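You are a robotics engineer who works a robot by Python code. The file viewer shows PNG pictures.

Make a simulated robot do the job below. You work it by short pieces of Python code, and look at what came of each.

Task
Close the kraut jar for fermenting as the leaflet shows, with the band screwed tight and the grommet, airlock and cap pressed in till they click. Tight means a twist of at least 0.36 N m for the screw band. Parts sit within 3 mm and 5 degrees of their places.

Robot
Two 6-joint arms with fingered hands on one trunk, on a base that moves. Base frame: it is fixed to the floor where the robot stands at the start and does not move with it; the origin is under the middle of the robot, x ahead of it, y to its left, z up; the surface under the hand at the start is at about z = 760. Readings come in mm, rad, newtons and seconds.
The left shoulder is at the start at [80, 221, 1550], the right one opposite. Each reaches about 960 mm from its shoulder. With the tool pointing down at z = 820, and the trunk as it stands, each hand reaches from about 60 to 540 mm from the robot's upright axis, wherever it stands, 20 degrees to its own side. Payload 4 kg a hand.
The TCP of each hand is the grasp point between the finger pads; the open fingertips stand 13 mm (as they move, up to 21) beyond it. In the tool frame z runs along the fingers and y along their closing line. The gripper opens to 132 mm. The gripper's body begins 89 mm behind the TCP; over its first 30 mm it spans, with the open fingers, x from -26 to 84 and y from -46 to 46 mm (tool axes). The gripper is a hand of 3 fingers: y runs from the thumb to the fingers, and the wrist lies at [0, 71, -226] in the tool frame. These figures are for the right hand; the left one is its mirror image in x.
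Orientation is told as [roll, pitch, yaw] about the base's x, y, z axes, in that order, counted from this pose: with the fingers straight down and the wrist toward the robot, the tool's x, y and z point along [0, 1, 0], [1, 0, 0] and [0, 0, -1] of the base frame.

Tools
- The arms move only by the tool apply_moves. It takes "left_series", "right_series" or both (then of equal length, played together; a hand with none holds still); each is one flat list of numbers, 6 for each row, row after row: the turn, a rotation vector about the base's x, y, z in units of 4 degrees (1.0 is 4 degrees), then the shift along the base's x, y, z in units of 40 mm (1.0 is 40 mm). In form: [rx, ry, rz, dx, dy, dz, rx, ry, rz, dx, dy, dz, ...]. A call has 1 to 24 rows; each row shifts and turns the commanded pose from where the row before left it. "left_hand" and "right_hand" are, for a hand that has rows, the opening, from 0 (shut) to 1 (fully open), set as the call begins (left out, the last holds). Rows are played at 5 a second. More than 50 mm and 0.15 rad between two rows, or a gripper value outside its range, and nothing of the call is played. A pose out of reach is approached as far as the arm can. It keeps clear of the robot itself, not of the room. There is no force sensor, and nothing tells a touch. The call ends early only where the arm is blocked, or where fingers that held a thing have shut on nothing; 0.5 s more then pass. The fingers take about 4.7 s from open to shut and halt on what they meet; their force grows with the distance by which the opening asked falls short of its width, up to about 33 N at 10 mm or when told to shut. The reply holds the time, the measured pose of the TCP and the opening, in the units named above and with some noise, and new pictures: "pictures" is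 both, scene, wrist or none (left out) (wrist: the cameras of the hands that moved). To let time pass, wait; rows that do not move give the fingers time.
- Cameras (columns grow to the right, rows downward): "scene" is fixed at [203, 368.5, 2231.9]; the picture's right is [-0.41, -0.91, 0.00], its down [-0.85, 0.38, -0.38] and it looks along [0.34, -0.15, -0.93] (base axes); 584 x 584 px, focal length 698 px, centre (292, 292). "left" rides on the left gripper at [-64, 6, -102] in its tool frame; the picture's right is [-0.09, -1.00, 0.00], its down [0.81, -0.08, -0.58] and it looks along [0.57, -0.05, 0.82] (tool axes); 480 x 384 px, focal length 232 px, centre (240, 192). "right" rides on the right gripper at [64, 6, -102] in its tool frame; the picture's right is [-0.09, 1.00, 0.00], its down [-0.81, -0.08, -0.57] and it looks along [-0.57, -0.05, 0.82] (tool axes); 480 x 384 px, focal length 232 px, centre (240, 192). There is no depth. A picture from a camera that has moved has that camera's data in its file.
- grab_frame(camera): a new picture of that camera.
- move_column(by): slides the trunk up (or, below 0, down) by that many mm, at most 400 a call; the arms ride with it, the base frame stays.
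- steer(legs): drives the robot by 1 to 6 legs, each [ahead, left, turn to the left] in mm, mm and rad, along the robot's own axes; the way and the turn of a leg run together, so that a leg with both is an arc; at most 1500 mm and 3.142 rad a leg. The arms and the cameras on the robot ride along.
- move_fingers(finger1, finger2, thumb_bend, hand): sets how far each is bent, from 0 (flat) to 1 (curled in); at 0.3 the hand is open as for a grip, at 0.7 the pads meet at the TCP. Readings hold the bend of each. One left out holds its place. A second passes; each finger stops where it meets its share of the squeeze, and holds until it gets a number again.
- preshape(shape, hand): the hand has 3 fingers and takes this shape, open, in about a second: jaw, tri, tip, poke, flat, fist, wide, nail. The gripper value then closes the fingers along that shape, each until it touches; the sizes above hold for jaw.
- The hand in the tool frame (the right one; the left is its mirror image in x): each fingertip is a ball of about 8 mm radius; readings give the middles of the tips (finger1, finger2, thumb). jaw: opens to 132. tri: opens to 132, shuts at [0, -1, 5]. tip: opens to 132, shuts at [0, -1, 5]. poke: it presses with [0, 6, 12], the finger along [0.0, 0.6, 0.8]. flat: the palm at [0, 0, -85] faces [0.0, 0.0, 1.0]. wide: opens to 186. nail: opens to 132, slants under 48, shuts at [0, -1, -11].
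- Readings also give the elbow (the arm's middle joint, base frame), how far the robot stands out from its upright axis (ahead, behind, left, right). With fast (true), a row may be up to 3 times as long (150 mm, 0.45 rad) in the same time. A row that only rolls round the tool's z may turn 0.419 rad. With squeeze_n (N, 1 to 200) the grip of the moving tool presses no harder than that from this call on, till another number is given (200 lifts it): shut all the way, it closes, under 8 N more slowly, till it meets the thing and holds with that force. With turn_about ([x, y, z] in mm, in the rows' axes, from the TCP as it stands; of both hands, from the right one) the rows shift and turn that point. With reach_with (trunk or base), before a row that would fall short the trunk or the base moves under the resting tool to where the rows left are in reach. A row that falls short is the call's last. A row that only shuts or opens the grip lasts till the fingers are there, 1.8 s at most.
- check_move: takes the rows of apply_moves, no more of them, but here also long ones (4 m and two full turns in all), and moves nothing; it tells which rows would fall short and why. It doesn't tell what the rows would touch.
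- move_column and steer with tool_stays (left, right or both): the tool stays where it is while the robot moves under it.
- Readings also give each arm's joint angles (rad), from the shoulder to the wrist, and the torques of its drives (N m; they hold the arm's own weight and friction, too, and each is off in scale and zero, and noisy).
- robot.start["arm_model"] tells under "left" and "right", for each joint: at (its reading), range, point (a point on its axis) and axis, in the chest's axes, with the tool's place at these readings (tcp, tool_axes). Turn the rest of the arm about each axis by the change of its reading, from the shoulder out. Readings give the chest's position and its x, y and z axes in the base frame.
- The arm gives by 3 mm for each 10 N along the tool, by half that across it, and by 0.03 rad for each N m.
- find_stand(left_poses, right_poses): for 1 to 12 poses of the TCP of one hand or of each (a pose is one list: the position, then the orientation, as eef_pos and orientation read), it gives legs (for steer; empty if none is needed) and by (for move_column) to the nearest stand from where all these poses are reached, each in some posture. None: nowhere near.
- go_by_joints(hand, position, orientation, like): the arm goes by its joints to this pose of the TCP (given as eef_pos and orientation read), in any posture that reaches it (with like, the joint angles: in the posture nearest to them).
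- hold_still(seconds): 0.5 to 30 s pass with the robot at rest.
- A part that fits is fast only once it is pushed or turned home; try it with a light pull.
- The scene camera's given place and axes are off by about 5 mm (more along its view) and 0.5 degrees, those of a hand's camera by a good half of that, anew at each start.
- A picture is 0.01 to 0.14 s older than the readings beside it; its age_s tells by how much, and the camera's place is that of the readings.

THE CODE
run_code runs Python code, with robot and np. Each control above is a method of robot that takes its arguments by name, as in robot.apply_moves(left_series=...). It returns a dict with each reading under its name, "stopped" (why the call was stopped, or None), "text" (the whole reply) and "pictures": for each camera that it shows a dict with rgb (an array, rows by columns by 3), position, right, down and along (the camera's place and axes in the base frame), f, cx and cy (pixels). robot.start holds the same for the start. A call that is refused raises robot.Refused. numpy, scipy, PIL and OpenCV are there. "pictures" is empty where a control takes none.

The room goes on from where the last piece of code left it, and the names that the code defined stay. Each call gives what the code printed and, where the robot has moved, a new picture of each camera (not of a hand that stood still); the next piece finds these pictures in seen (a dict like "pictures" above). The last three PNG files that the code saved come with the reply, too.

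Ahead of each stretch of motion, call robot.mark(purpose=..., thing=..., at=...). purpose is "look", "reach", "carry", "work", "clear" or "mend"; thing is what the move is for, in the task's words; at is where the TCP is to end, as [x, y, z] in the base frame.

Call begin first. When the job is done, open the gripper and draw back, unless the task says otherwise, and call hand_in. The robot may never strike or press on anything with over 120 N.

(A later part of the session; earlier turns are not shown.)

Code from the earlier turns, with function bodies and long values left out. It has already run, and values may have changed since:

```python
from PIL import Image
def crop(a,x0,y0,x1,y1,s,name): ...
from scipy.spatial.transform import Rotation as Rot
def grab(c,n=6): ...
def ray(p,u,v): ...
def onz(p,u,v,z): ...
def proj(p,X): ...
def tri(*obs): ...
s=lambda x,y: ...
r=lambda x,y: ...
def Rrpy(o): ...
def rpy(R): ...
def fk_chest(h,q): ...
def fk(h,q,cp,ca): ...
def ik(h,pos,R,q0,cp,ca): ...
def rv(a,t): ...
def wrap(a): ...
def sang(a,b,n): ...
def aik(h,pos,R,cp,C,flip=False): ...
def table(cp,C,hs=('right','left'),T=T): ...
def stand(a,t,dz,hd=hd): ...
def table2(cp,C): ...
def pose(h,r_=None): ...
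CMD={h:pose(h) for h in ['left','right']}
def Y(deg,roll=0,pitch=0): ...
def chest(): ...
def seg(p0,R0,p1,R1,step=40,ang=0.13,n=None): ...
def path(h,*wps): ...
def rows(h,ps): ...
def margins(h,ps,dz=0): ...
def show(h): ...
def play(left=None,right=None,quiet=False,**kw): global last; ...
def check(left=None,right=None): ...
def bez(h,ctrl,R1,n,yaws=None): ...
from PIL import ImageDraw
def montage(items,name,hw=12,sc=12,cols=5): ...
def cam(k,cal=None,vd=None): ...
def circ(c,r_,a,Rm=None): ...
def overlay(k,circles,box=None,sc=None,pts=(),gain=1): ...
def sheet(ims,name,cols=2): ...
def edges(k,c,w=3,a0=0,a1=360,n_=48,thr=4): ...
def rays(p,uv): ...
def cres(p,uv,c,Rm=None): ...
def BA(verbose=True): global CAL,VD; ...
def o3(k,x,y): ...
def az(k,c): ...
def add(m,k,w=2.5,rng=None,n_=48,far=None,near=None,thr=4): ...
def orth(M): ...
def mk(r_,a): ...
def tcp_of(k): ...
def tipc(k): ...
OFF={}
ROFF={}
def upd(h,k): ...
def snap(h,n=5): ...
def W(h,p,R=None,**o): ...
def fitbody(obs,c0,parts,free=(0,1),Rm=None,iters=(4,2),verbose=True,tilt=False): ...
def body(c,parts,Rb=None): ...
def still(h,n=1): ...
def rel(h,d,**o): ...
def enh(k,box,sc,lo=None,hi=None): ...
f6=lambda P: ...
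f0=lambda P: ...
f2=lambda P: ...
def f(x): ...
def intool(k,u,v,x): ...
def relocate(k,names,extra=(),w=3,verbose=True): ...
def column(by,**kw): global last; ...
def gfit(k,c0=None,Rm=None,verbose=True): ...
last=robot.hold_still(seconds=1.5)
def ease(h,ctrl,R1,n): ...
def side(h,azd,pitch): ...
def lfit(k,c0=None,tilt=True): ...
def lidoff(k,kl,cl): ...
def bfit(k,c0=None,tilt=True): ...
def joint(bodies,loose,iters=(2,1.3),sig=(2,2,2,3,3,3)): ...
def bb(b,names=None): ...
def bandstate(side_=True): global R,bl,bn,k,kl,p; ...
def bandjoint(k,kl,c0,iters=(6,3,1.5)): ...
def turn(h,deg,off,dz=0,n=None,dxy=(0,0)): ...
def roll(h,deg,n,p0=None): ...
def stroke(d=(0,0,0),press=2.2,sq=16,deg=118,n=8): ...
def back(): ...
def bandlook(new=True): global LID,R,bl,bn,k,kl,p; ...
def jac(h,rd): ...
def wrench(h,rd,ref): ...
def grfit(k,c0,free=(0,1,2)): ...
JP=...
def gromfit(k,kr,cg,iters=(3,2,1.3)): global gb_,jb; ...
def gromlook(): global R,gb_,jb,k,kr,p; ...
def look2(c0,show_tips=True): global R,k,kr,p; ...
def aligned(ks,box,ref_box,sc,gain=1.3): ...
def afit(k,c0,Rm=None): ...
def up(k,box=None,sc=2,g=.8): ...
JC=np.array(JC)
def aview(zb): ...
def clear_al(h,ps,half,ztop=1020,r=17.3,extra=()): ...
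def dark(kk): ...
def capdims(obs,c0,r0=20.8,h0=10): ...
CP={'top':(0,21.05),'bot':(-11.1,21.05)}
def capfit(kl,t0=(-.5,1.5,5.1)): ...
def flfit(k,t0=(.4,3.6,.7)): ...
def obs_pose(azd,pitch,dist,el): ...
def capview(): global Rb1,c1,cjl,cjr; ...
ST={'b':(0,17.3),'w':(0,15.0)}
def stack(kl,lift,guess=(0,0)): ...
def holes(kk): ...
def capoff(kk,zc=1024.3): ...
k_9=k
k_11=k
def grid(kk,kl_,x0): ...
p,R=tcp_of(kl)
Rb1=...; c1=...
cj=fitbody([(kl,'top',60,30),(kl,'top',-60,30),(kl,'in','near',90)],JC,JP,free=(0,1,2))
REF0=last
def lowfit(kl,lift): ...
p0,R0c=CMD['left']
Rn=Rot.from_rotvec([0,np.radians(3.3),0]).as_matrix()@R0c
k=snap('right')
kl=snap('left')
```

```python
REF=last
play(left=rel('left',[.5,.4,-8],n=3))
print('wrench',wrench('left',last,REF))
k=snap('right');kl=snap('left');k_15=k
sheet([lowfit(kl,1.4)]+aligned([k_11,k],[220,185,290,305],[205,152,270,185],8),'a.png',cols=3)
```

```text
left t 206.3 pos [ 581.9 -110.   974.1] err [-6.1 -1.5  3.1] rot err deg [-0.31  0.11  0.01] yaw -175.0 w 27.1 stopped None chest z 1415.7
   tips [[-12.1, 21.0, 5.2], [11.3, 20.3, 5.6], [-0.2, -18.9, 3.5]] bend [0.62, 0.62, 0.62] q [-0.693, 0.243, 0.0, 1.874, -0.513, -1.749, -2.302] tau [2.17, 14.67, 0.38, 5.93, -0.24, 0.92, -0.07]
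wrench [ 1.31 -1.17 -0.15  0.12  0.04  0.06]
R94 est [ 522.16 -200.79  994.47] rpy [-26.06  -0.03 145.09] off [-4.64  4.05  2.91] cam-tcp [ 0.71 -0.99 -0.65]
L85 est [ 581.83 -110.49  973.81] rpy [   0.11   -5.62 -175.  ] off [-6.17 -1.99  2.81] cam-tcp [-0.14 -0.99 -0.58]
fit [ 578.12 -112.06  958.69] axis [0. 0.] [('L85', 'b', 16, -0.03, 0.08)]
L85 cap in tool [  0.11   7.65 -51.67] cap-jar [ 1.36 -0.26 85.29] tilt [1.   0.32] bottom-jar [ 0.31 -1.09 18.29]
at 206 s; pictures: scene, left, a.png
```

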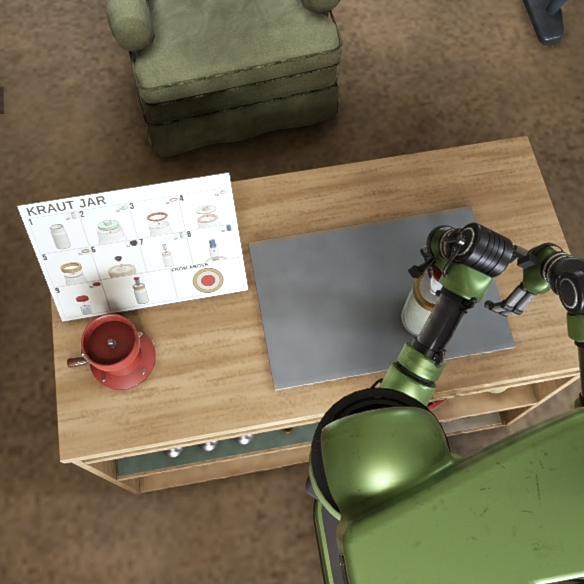

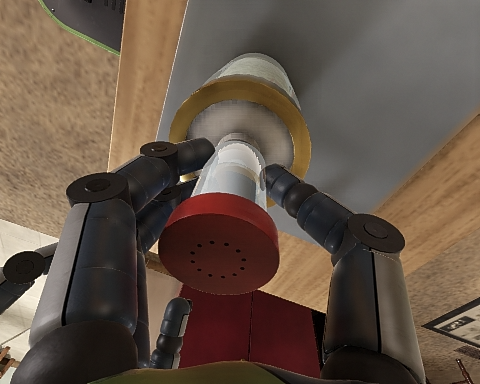

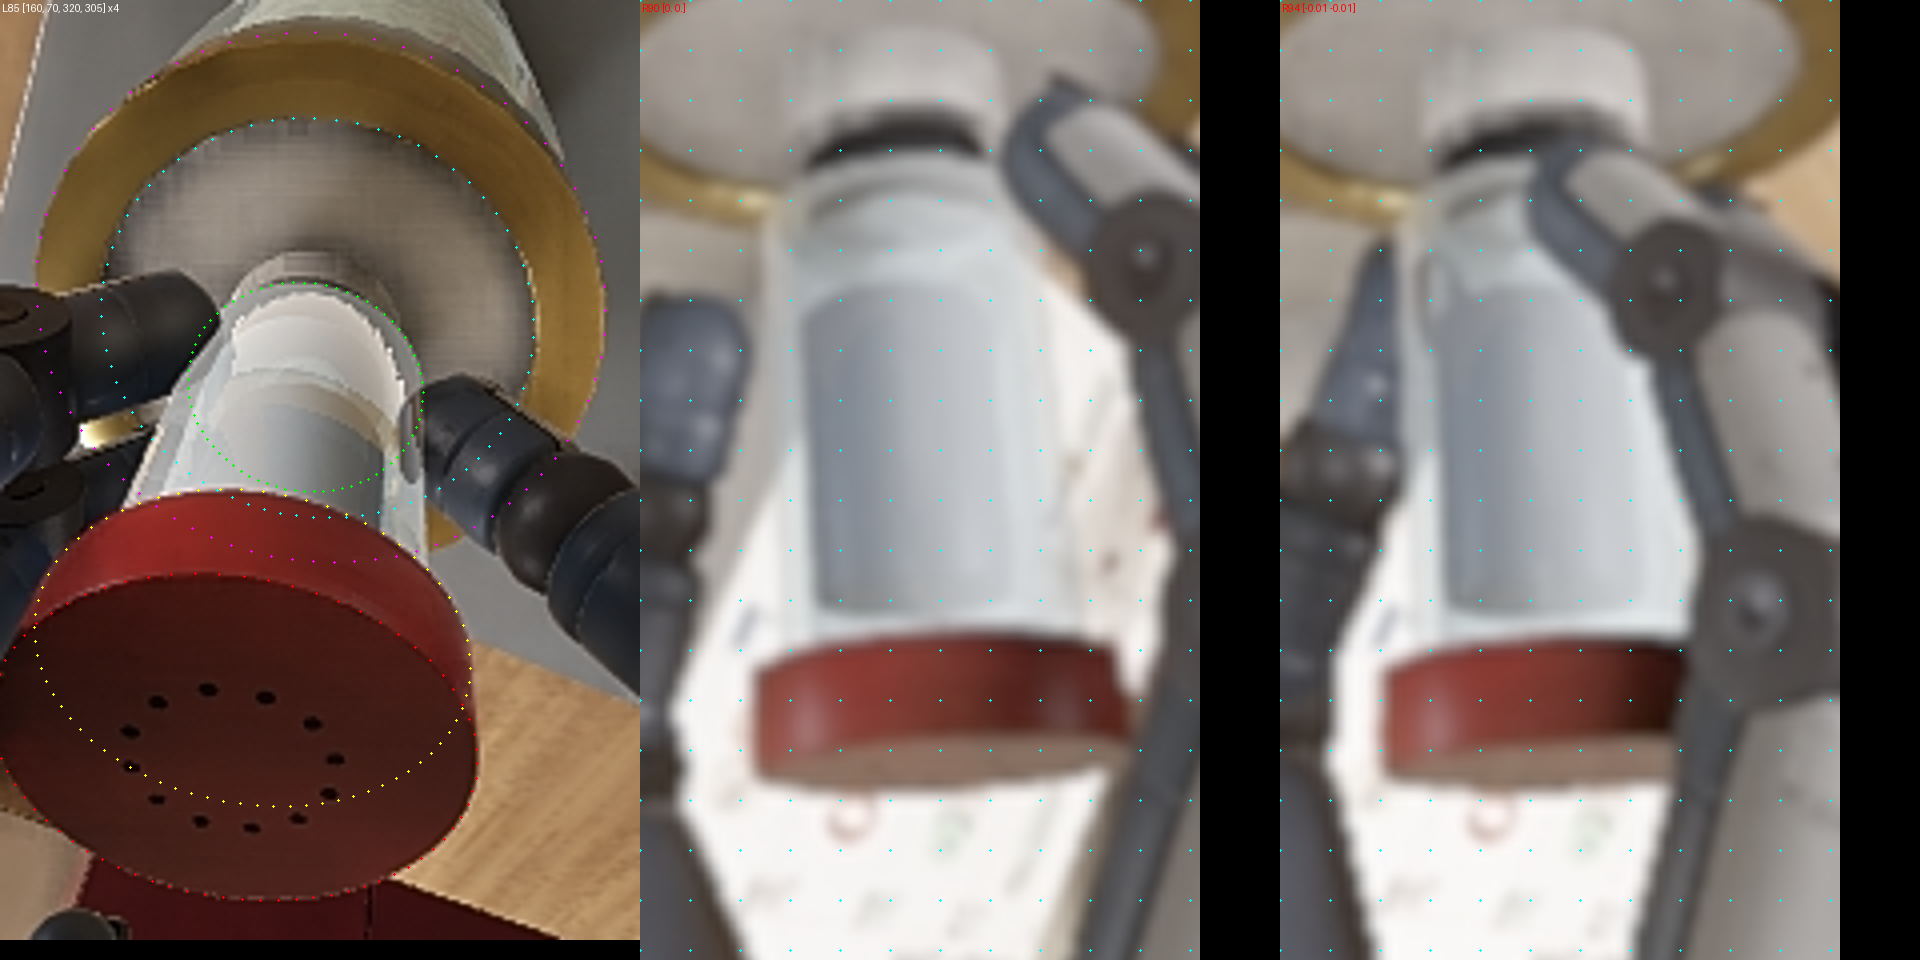

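```python
robot.mark(purpose='work',thing='grommet',at=[581.6,-110,971])
REF=last
p0,R0c=CMD['left'];pdet=p0.copy()
Rn=Rot.from_rotvec([0,np.radians(-.5),0]).as_matrix()@R0c
play(left=path('left',(p0+[-.5,0,-2],Rn,dict(n=1)),(p0+[-2.0,0,-16],Rn,dict(n=5))))
print('wrench',wrench('left',last,REF))
k=snap('right');kl=snap('left');k_16=k
sheet([lowfit(kl,0)]+aligned([k_9,k],[220,185,290,305],[205,152,270,185],8),'a.png',cols=3)
```

```text
left t 207.7 pos [ 582.2 -107.8  970.4] err [-3.8  0.7 15.4] rot err deg [-0.56 -0.45  0.27] yaw -174.8 w 28.5 stopped None chest z 1415.2
   tips [[-12.1, 21.0, 5.2], [11.7, 20.7, 4.4], [0.7, -19.1, 1.9]] bend [0.62, 0.63, 0.62] q [-0.7, 0.232, 0.0, 1.873, -0.525, -1.728, -2.288] tau [1.38, 0.78, 0.48, -3.32, 1.11, -0.61, -0.14]
wrench [ -3.64   1.76 -27.15  -0.26  -0.24  -0.03]
R95 est [ 521.81 -200.13  994.84] rpy [-26.07  -0.03 145.1 ] off [-4.99  4.71  3.28] cam-tcp [-0.79 -2.87  0.48]
L86 est [ 581.29 -108.63  970.08] rpy [   0.46   -4.64 -174.85] off [-4.71 -0.13 15.08] cam-tcp [-1.82 -1.65 -0.64]
fit [ 576.87 -110.54  957.03] axis [0. 0.] [('L86', 'b', 16, -0.01, 0.15)]
L86 cap in tool [  0.4    8.04 -53.79] cap-jar [-0.66 -0.34 83.63] tilt [-0.1   0.36] bottom-jar [-0.52 -1.14 16.63]
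at 208 s; pictures: scene, left, a.png
```

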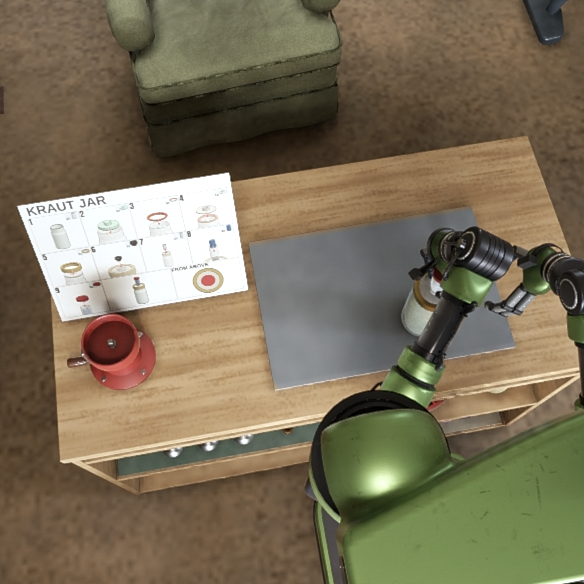

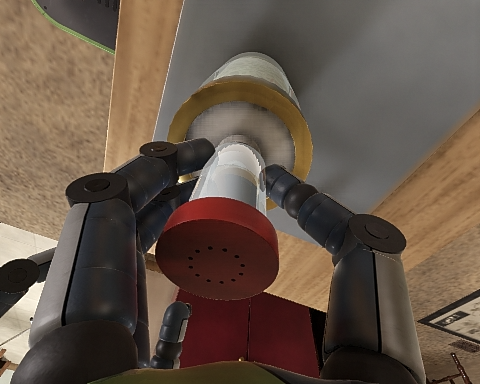

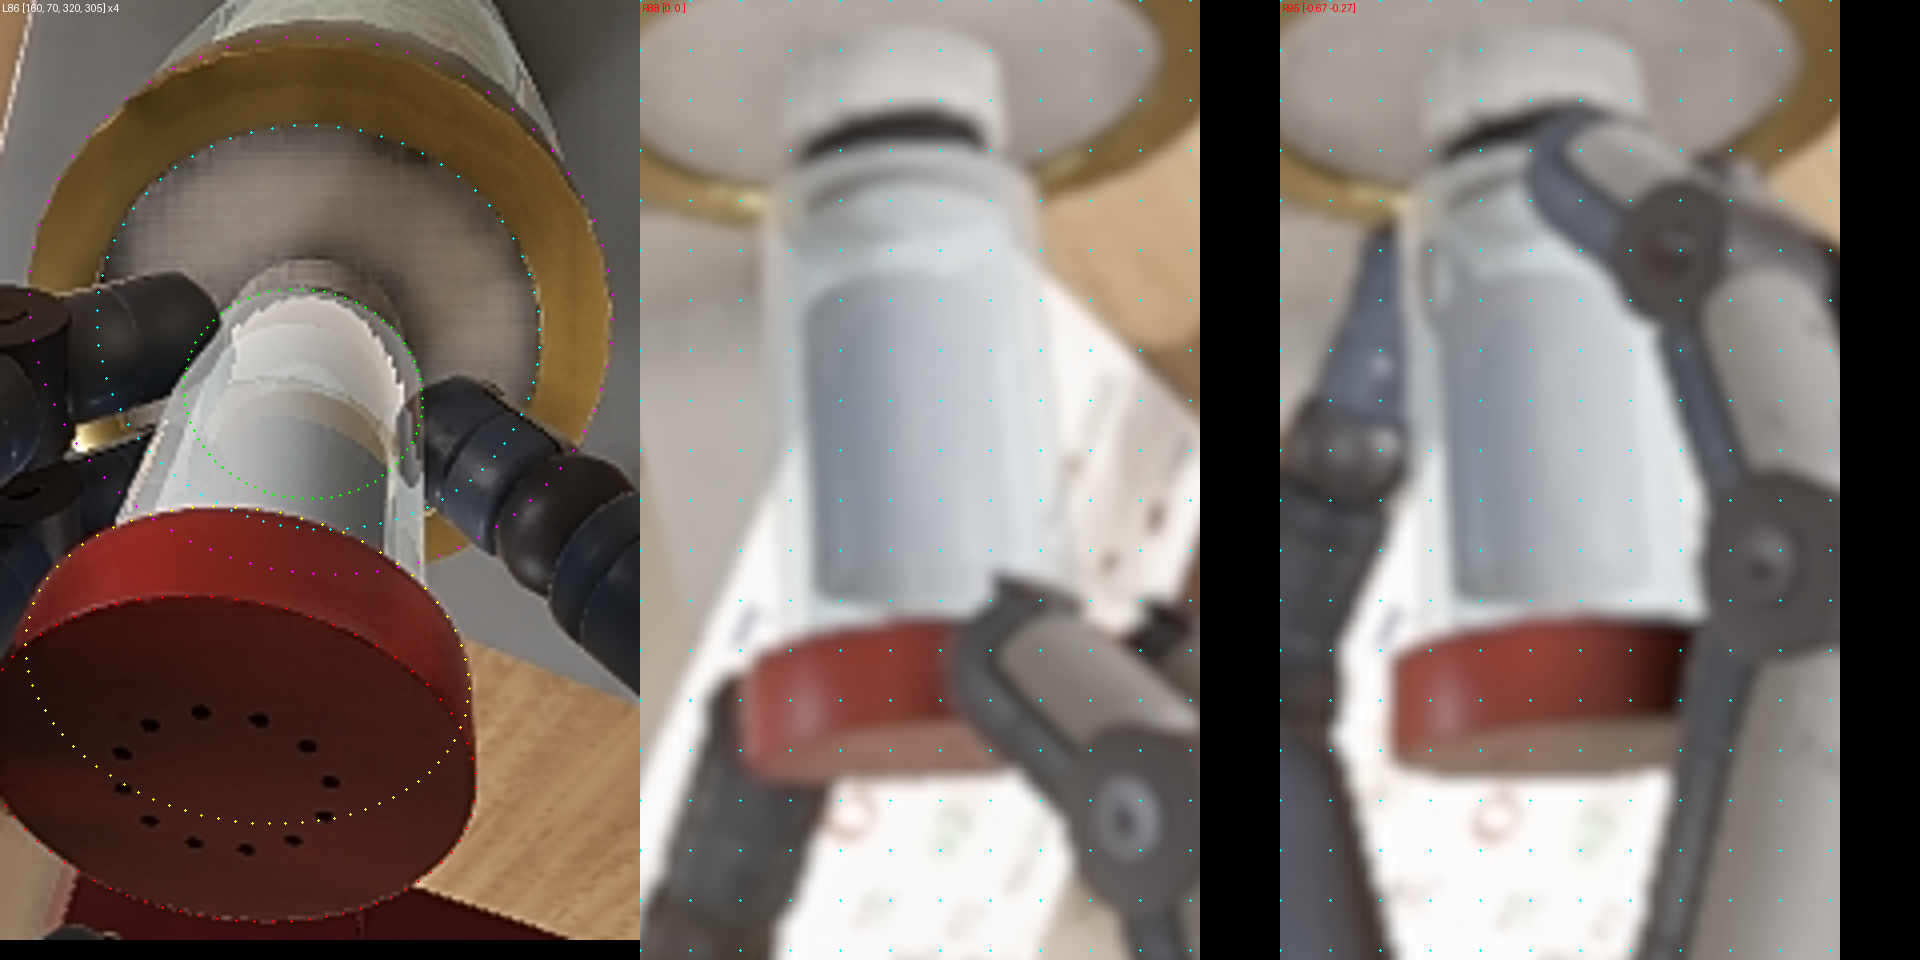

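```python
play(left=rel('left',[-.4,-.3,-3],n=2))
print('wrench',wrench('left',last,REF))
robot.mark(purpose='clear',thing='airlock',at=[581.6,-110,1055])
play(left=path('left',([pdet[0]-.5,pdet[1]-.5,966.5],None,dict(n=4))))
print('wrench',wrench('left',last,REF))
k=snap('right');kl=snap('left');k_17=k;lowfit(kl,0)
play(left=still('left'),left_hand=0.46)
k=snap('right');kl=snap('left');k_18=k;lowfit(kl,0)
sheet(aligned([k_11,k_17,k_18],[220,185,290,305],[205,152,270,185],8),'a.png',cols=3)
```

```text
left t 208.1 pos [ 582.2 -108.   970. ] err [-3.4  0.8 18. ] rot err deg [-0.5  -0.5   0.26] yaw -174.8 w 28.7 stopped None chest z 1415.2
   tips [[-12.1, 21.0, 5.2], [11.7, 20.7, 4.4], [0.7, -19.1, 1.9]] bend [0.62, 0.63, 0.62] q [-0.7, 0.232, 0.0, 1.871, -0.524, -1.726, -2.288] tau [-0.18, -0.29, 0.46, -4.95, 1.55, -0.58, 0.01]
wrench [ -4.6   -2.7  -31.38   0.39  -0.38   0.14]
left t 209.3 pos [ 582.5 -109.8  971.8] err [-5.  -0.8  5.3] rot err deg [-0.14  0.05  0.12] yaw -174.9 w 28.7 stopped None chest z 1414.2
   tips [[-12.3, 21.6, 5.0], [11.7, 21.2, 4.3], [0.7, -19.1, 1.9]] bend [0.62, 0.62, 0.62] q [-0.698, 0.239, 0.0, 1.871, -0.522, -1.74, -2.297] tau [1.43, 12.27, 0.45, 3.78, 0.01, 0.66, -0.06]
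wrench [-0.63 -2.07 -5.64  0.48 -0.07  0.13]
R96 est [ 521.37 -200.61  994.11] rpy [-26.    -0.07 145.06] off [-5.43  4.24  2.55] cam-tcp [ 1.35 -0.81  0.02]
L87 est [ 582.35 -109.48  971.57] rpy [  -0.01   -5.08 -174.92] off [-5.15 -0.48  5.07] cam-tcp [-0.3   0.64 -0.46]
fit [ 578.34 -110.16  957.55] axis [0. 0.] [('L87', 'b', 17, -0.01, 0.1)]
L87 cap in tool [ -0.05   8.8  -52.65] cap-jar [-0.84 -0.35 84.15] tilt [-0.47  0.22] bottom-jar [-0.58 -1.01 17.15]
left t 210.7 pos [ 580.8 -110.3  968.4] err [-6.7 -1.3  1.9] rot err deg [-0.03  0.    0.11] yaw -174.9 w 59.9 stopped None chest z 1415.0
   tips [[-12.3, 39.4, 4.8], [12.0, 37.8, 5.3], [-0.1, -39.0, 3.6]] bend [0.51, 0.52, 0.52] q [-0.702, 0.236, 0.0, 1.868, -0.525, -1.735, -2.293] tau [1.71, 14.31, 0.38, 6.19, -0.18, 0.59, -0.17]
R97 est [ 521.42 -200.9   993.97] rpy [-26.01  -0.14 145.06] off [-5.38  3.95  2.41] cam-tcp [ 1.23 -0.79 -0.06]
L88 est [ 580.93 -110.23  968.53] rpy [  -0.1    -5.04 -174.95] off [-6.57 -1.23  2.03] cam-tcp [0.25 0.14 0.27]
fit [ 580.03 -113.77  952.21] axis [0. 0.] [('L88', 'b', 14, 0.01, 0.31)]
L88 cap in tool [  1.58   6.09 -50.21] cap-jar [ 1.89 -2.42 78.81] tilt [-6.99 -8.36] bottom-jar [ 2.38 -4.23 11.81]
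at 211 s; pictures: scene, left, a.png
```

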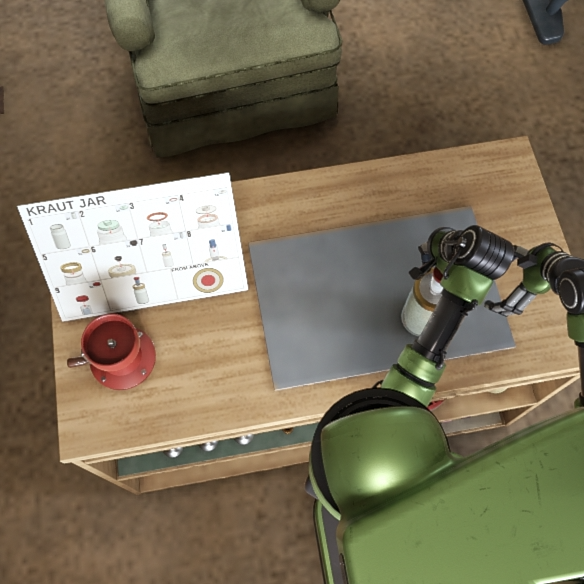

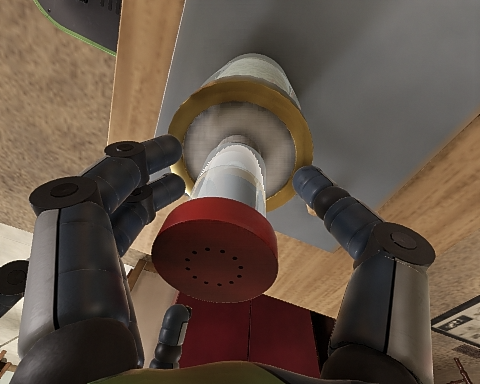

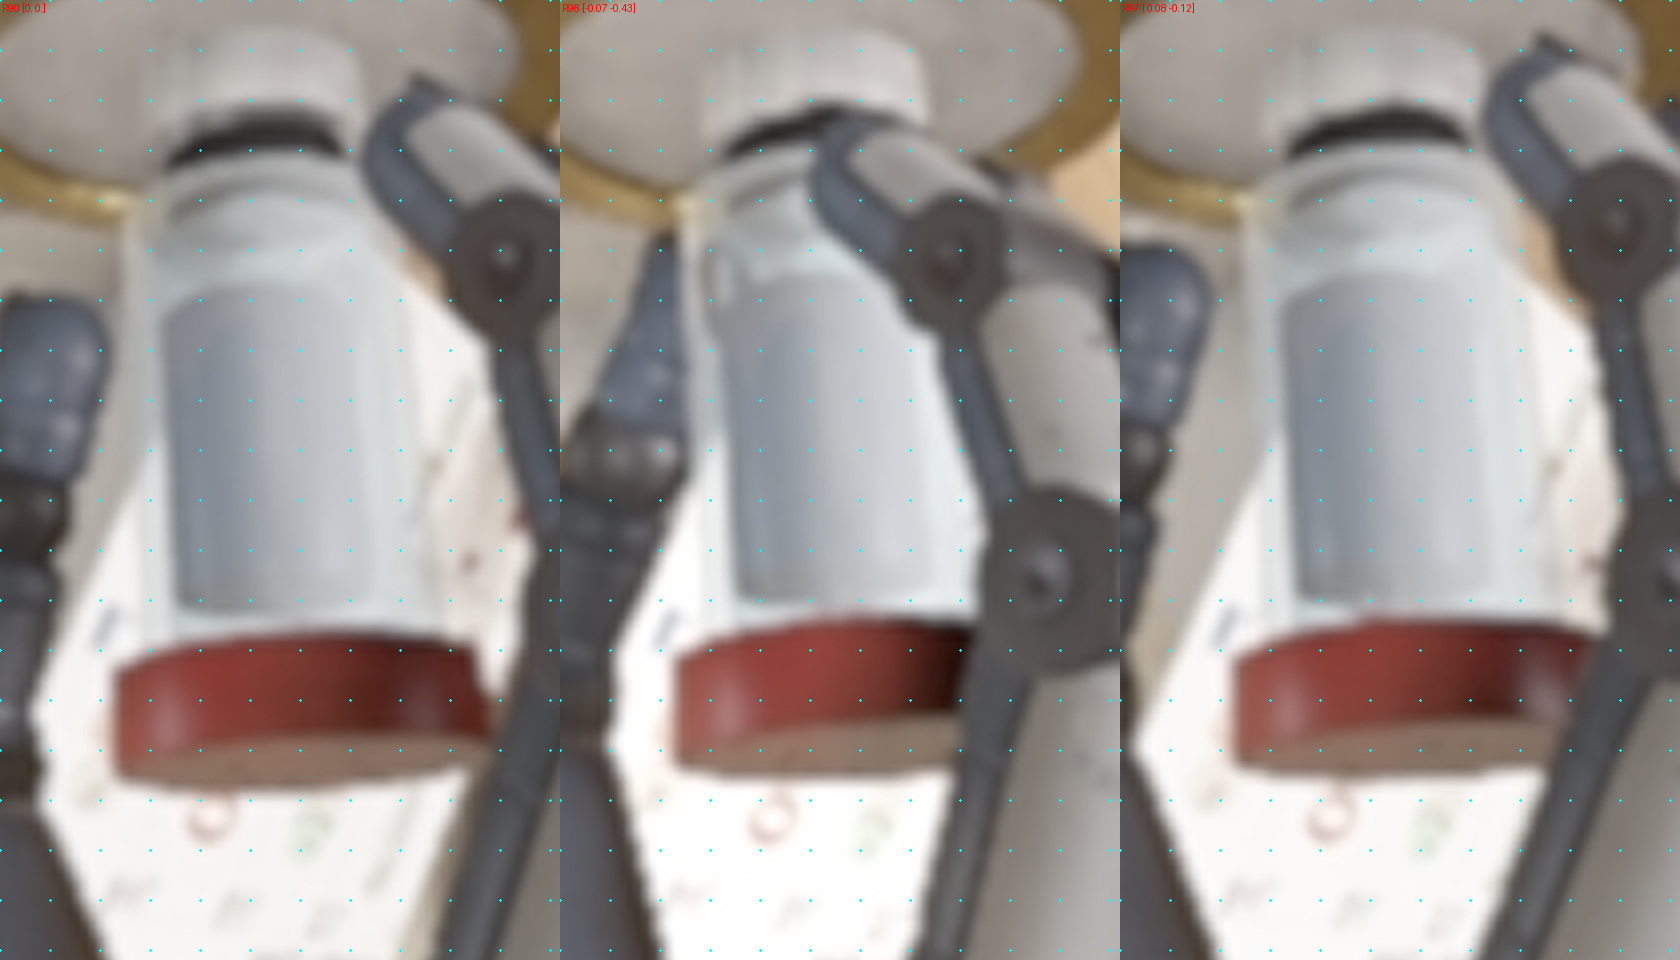

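```python
robot.mark(purpose='clear',thing='airlock',at=[568,20,995])
p0,R0c=CMD['left'];o=OFF['left']
pe=np.array([568,20,995])-o
ps=ease('left',[p0+[-1,0,25],p0+[-2,2,40],pe],ROFF['left'].T@Y(-175),9)
for p,R in ps: print(np.round(R.T@(np.array([577.7,-110,1024.5])-(p+o))),np.round(R.T@(np.array([577.7,-110,(p+o)[2]-5])-(p+o))))
print(margins('left',ps))
play(left=ps,left_hand=0.7)
k=snap('right');kl=snap('left');k_19=k
sheet(aligned([k_11,k_9,k_19],[220,185,290,305],[205,152,270,185],8),'a.png',cols=3)
up(kl,[160,130,320,340],5).save('b.png')
```

```text
[ -1.   7. -50.] [-0.  3.  5.]
[  0.   6. -44.] [0. 2. 5.]
[  3.   5. -37.] [3. 2. 5.]
[ 11.   4. -31.] [11.  2.  5.]
[ 25.   3. -26.] [25.  2.  5.]
[ 46.   2. -25.] [46.  1.  5.]
[ 74.   2. -25.] [74.  1.  5.]
[103.   2. -27.] [103.   1.   5.]
[130.   1. -30.] [130.   1.   5.]
[0.28 0.27 0.26 0.25 0.24 0.25 0.26 0.28 0.3 ]
left t 213.1 pos [566.3  22.4 997.6] err [-8.27  1.17  4.63] rot err deg [-0.4   0.25 -0.07] yaw -175.2 w 91.6 stopped None chest z 1415.1
   tips [[-12.6, 54.2, 5.2], [12.0, 54.3, 4.8], [0.3, -54.9, 4.7]] bend [0.42, 0.42, 0.42] q [-0.543, -0.031, 0.0, 2.283, -0.515, -1.731, -2.489] tau [1.67, 9.11, 0.41, 5.59, -0.28, 0.6, -0.22]
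R98 est [ 521.57 -200.41  993.9 ] rpy [-26.    -0.07 145.06] off [-5.23  4.43  2.34] cam-tcp [ 1.34 -0.82  0.01]
L89 est [565.81  22.46 997.73] rpy [   0.3    -0.26 -175.2 ] off [-8.77  1.23  4.77] cam-tcp [-0.99  0.12  0.27]
at 213 s; pictures: scene, left, a.png, b.png
```

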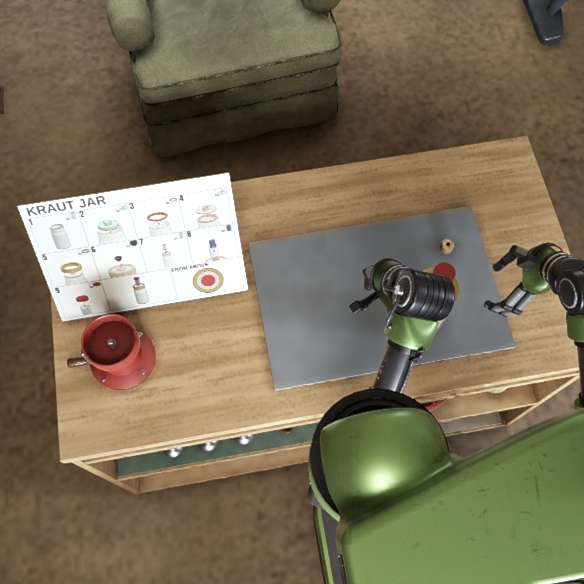

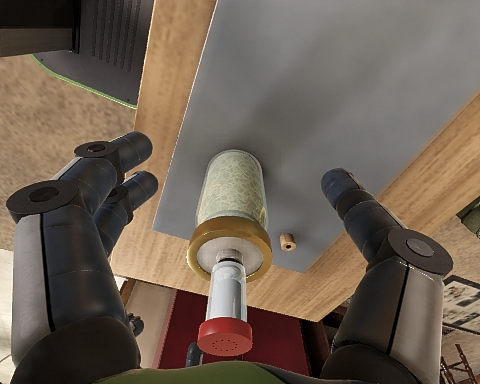

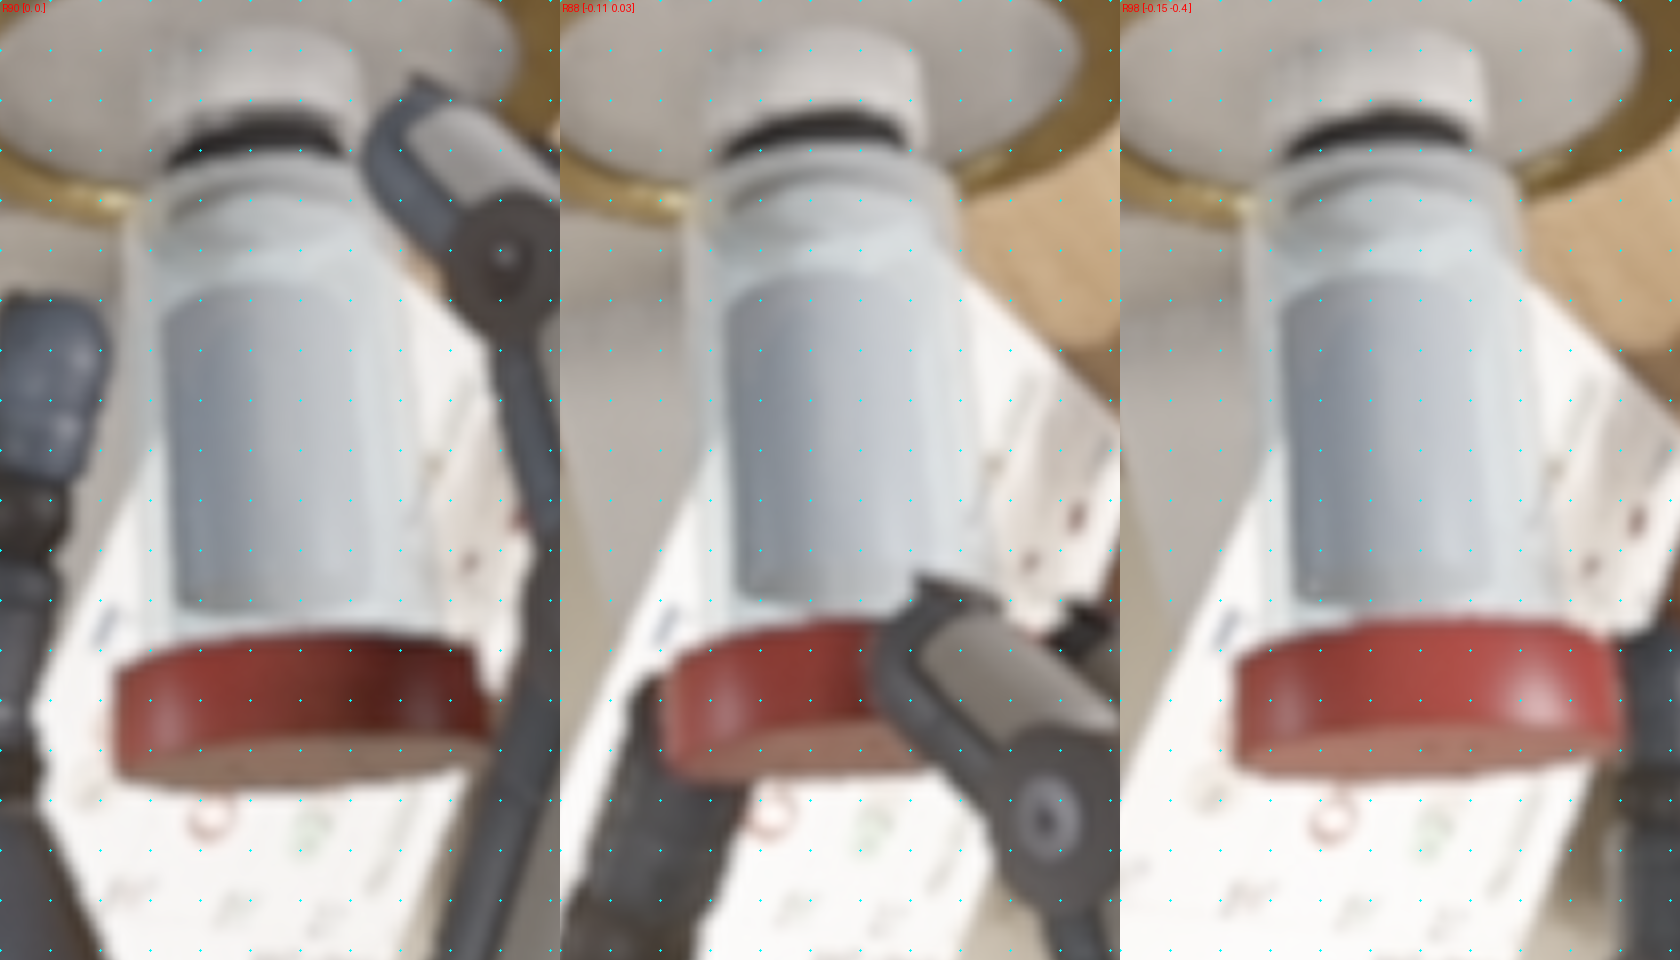

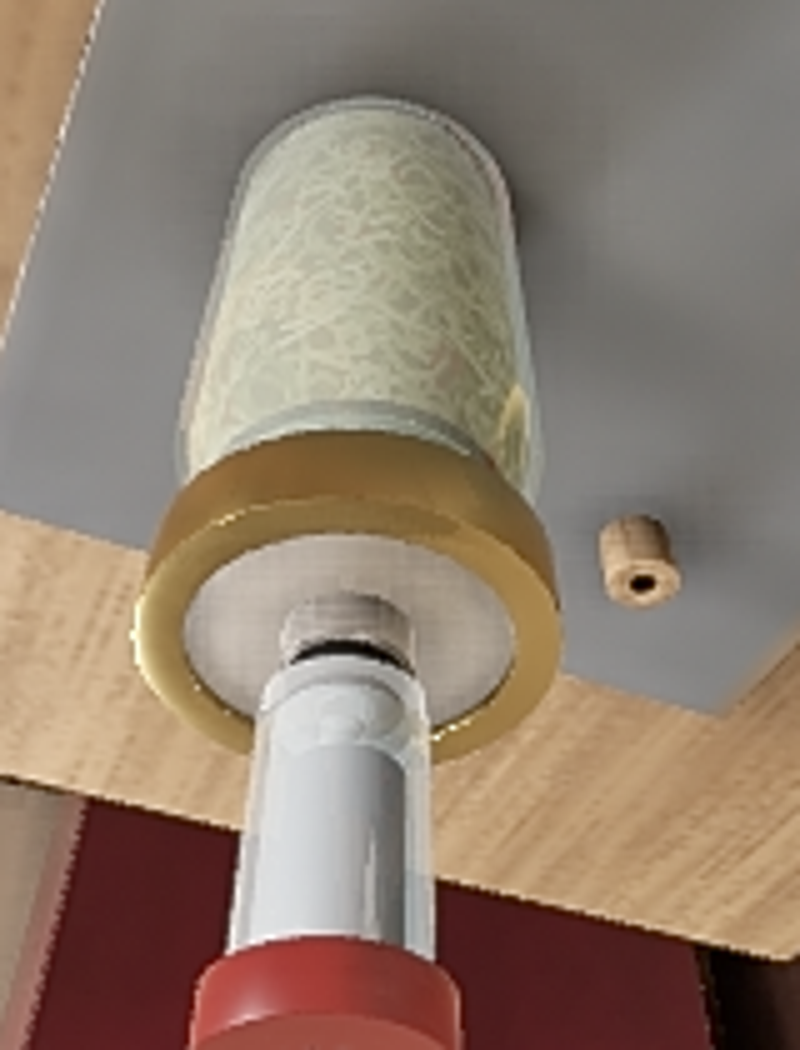

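```python
cj=fitbody([(kl,'top',90,40),(kl,'top',-90,40),(kl,'in','near',110),(kl,'bot','near',70)],JC,JP,free=(0,1,2))
c1,Rb1=fitbody([(kl,'top','far',100),(kl,'bot','near',70),(kl,'top','near',70)],cj+[0,0,84],CP,free=(0,1,2),tilt=True,iters=(3,2,1.3));print('cap-jar',c1-cj)
fl=[[cj[0],cj[1],cj[2]+32.5,11.5],[cj[0],cj[1],cj[2]+66,11.5]]
box=[195,245,265,360]
sheet([overlay(kl,fl+body(cj,{n:JP[n] for n in ['in','ab']})+body(cj+[0,0,c1[2]-cj[2]],CP),box=box,sc=9),enh(kl,box,9)],'a.png')
ks=snap('scene')
sheet([Image.fromarray(np.asarray(robot.start['pictures']['scene']['rgb']).astype(np.uint8)),up(ks,None,1,1)],'b.png')
```

```text
fit [ 578.07 -110.91  938.81] axis [0. 0.] [('L89', 'top', 13, 0.55, 0.88), ('L89', 'top', 13, -0.47, 0.59), ('L89', 'in', 36, -0.34, 0.38), ('L89', 'bot', 22, 0.21, 0.22)]
fit [ 577.13 -109.48 1024.37] axis [-0.18 -0.47] [('L89', 'top', 33, 0.01, 0.1), ('L89', 'bot', 23, 0.09, 0.11), ('L89', 'top', 23, -0.14, 0.18)]
cap-jar [-0.93  1.43 85.56]
at 213 s; pictures: a.png, b.png
```

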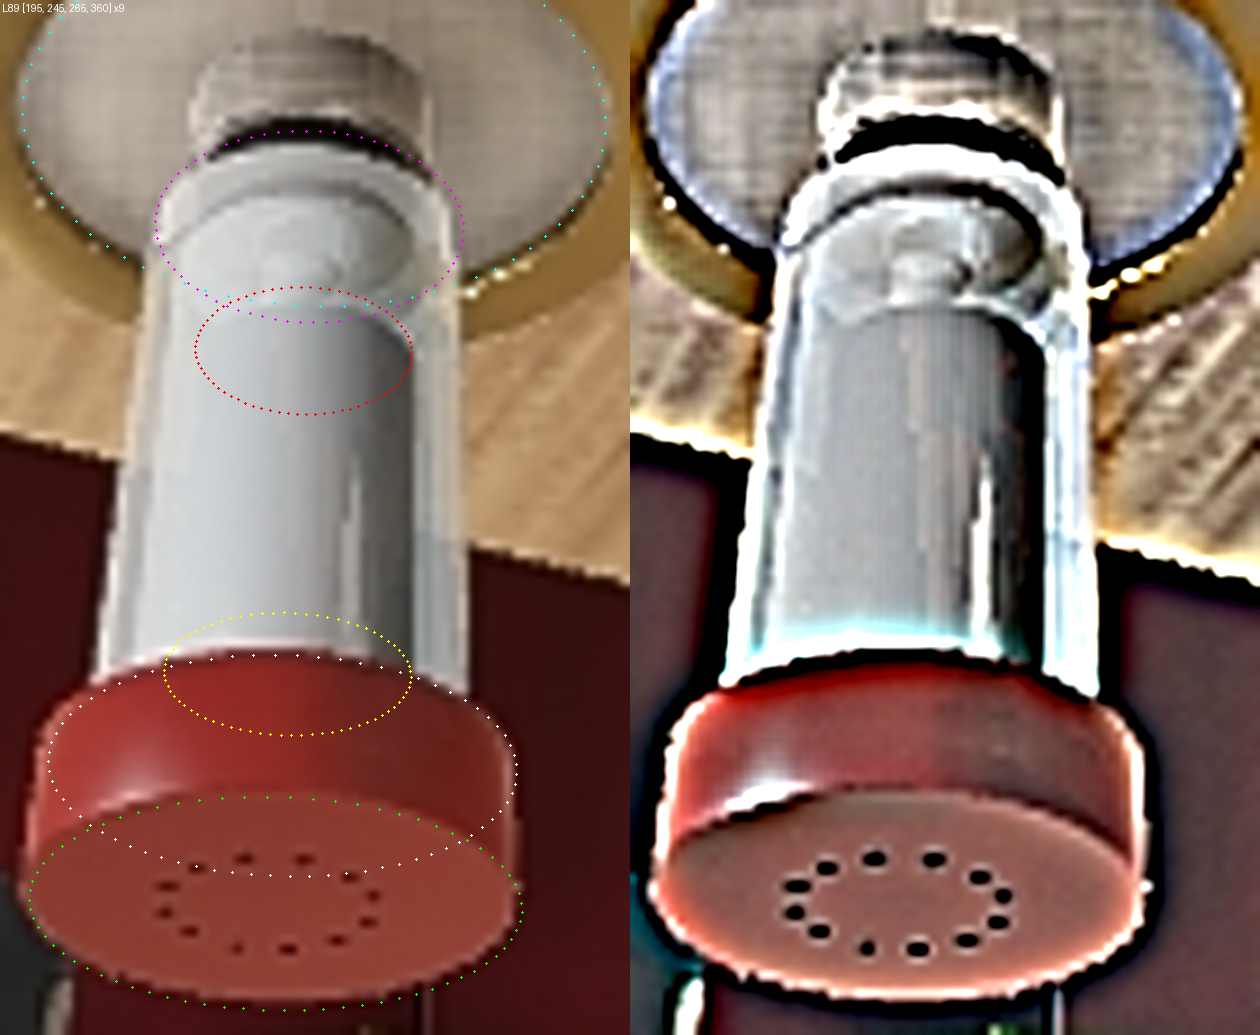

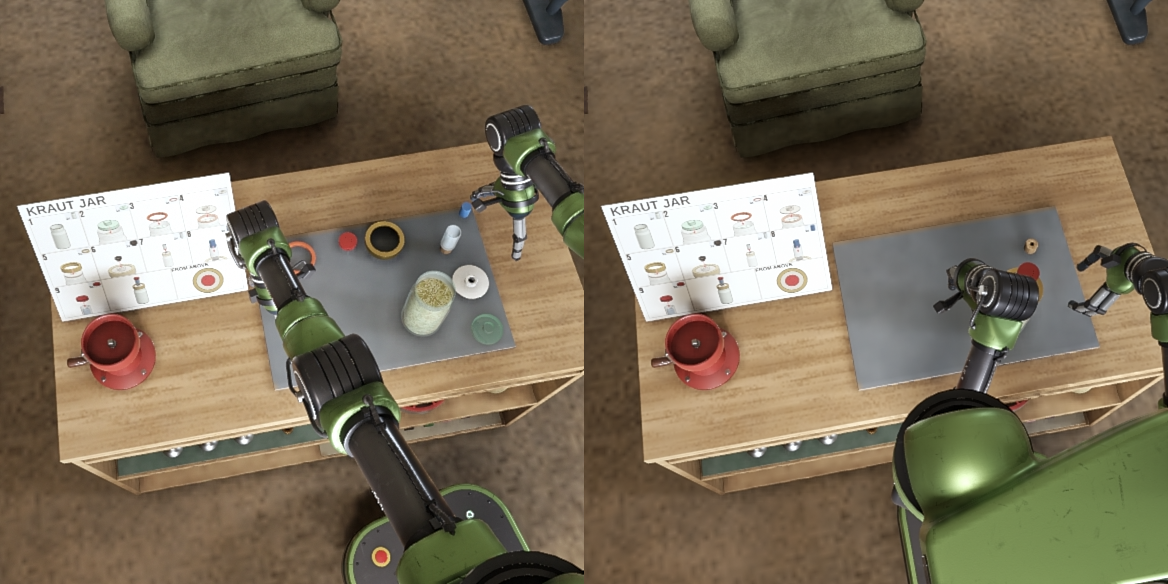

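```python
robot.mark(purpose='clear',thing='kraut jar',at=[505,-270,990])
pr=ease('right',[CMD['right'][0]+[-16,-70,-3]],CMD['right'][1],5);pl=ease('left',[CMD['left'][0]+[-8,50,0]],CMD['left'][1],5)
print(margins('right',pr),margins('left',pl))
if min(margins('right',pr).min(),margins('left',pl).min())>0.02: play(left=pl,right=pr)
k=snap('right');kl=snap('left')
sheet([up(k,[200,130,380,330],4),up(kl,[150,184,330,384],4)],'a.png')
```

```text
[0.19 0.19 0.2  0.21 0.18] [0.31 0.28 0.26 0.23 0.22]
left t 214.5 pos [560.6  69.8 995.8] err [-5.97 -1.43  2.83] rot err deg [-0.35  0.26 -0.07] yaw -175.2 w 91.6 stopped None chest z 1415.1
   tips [[-12.6, 54.2, 5.2], [12.0, 54.3, 4.8], [0.3, -54.9, 4.7]] bend [0.42, 0.42, 0.42] q [-0.433, -0.133, 0.0, 2.377, -0.457, -1.688, -2.564] tau [1.78, 6.19, 0.41, 6.31, -0.25, 0.61, -0.19]
right t 214.5 pos [ 507.1 -268.9  991.6] err [-3.7   5.94  3.04] rot err deg [0.12 0.05 0.07] yaw 145.1 w 65.6 stopped None chest z 1415.1
   tips [[11.8, 41.0, 5.0], [-12.4, 40.4, 5.0], [-0.5, -42.2, 4.1]] bend [0.5, 0.5, 0.5] q [0.255, -0.239, 0.0, 2.381, 0.272, -1.374, -2.81] tau [0.31, 5.12, 0.09, 5.66, 0.15, 0.56, 0.37]
R99 est [ 507.1  -269.69  991.34] rpy [-26.08  -0.14 145.1 ] off [-3.7   5.16  2.78] cam-tcp [ 0.   -1.57 -0.51]
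L90 est [560.36  69.92 995.78] rpy [   0.32   -0.33 -175.17] off [-6.21 -1.3   2.81] cam-tcp [-0.47  0.25 -0.04]
at 215 s; pictures: scene, right, left, a.png
```

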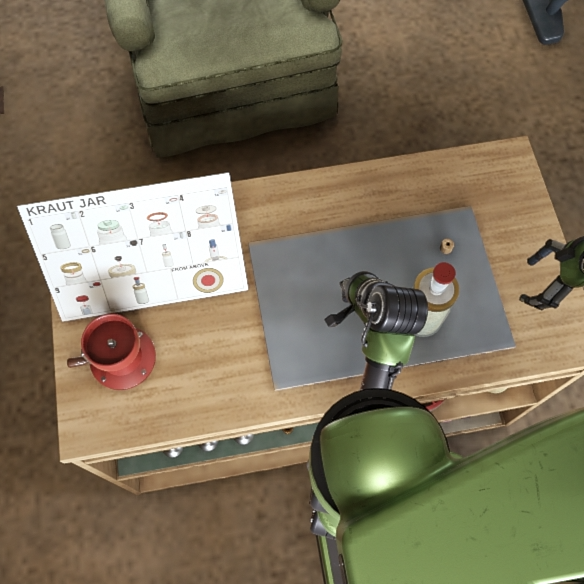

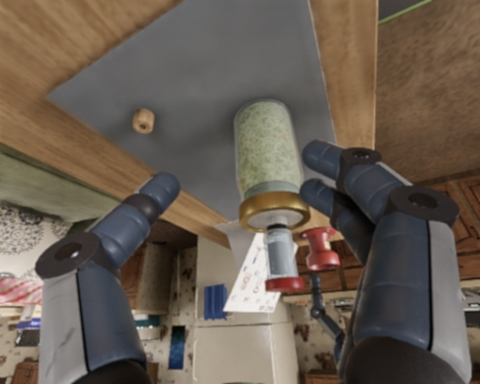

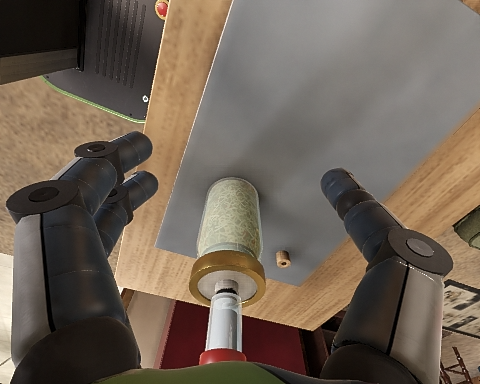

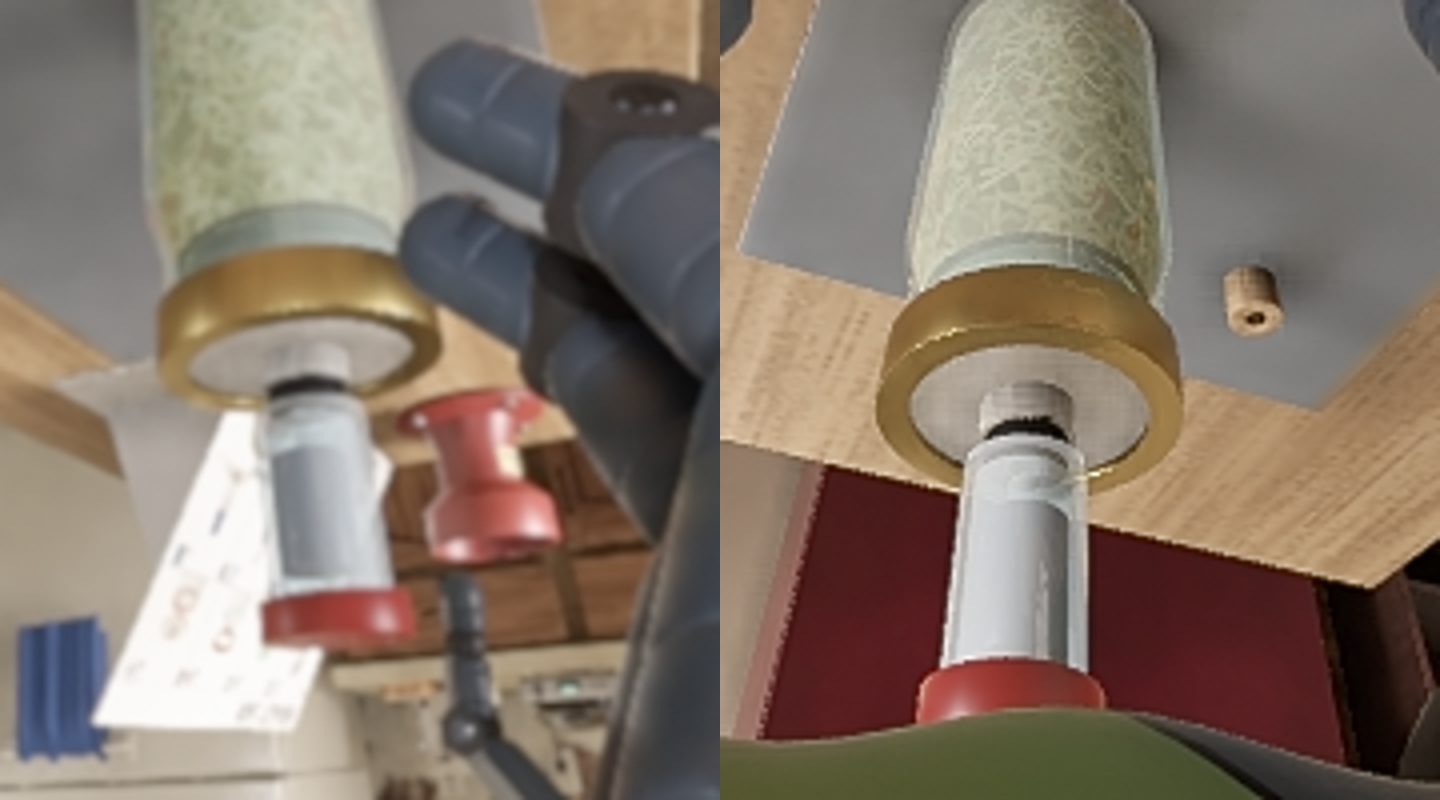

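Request:
hand_in()

```text
Handed in.
```

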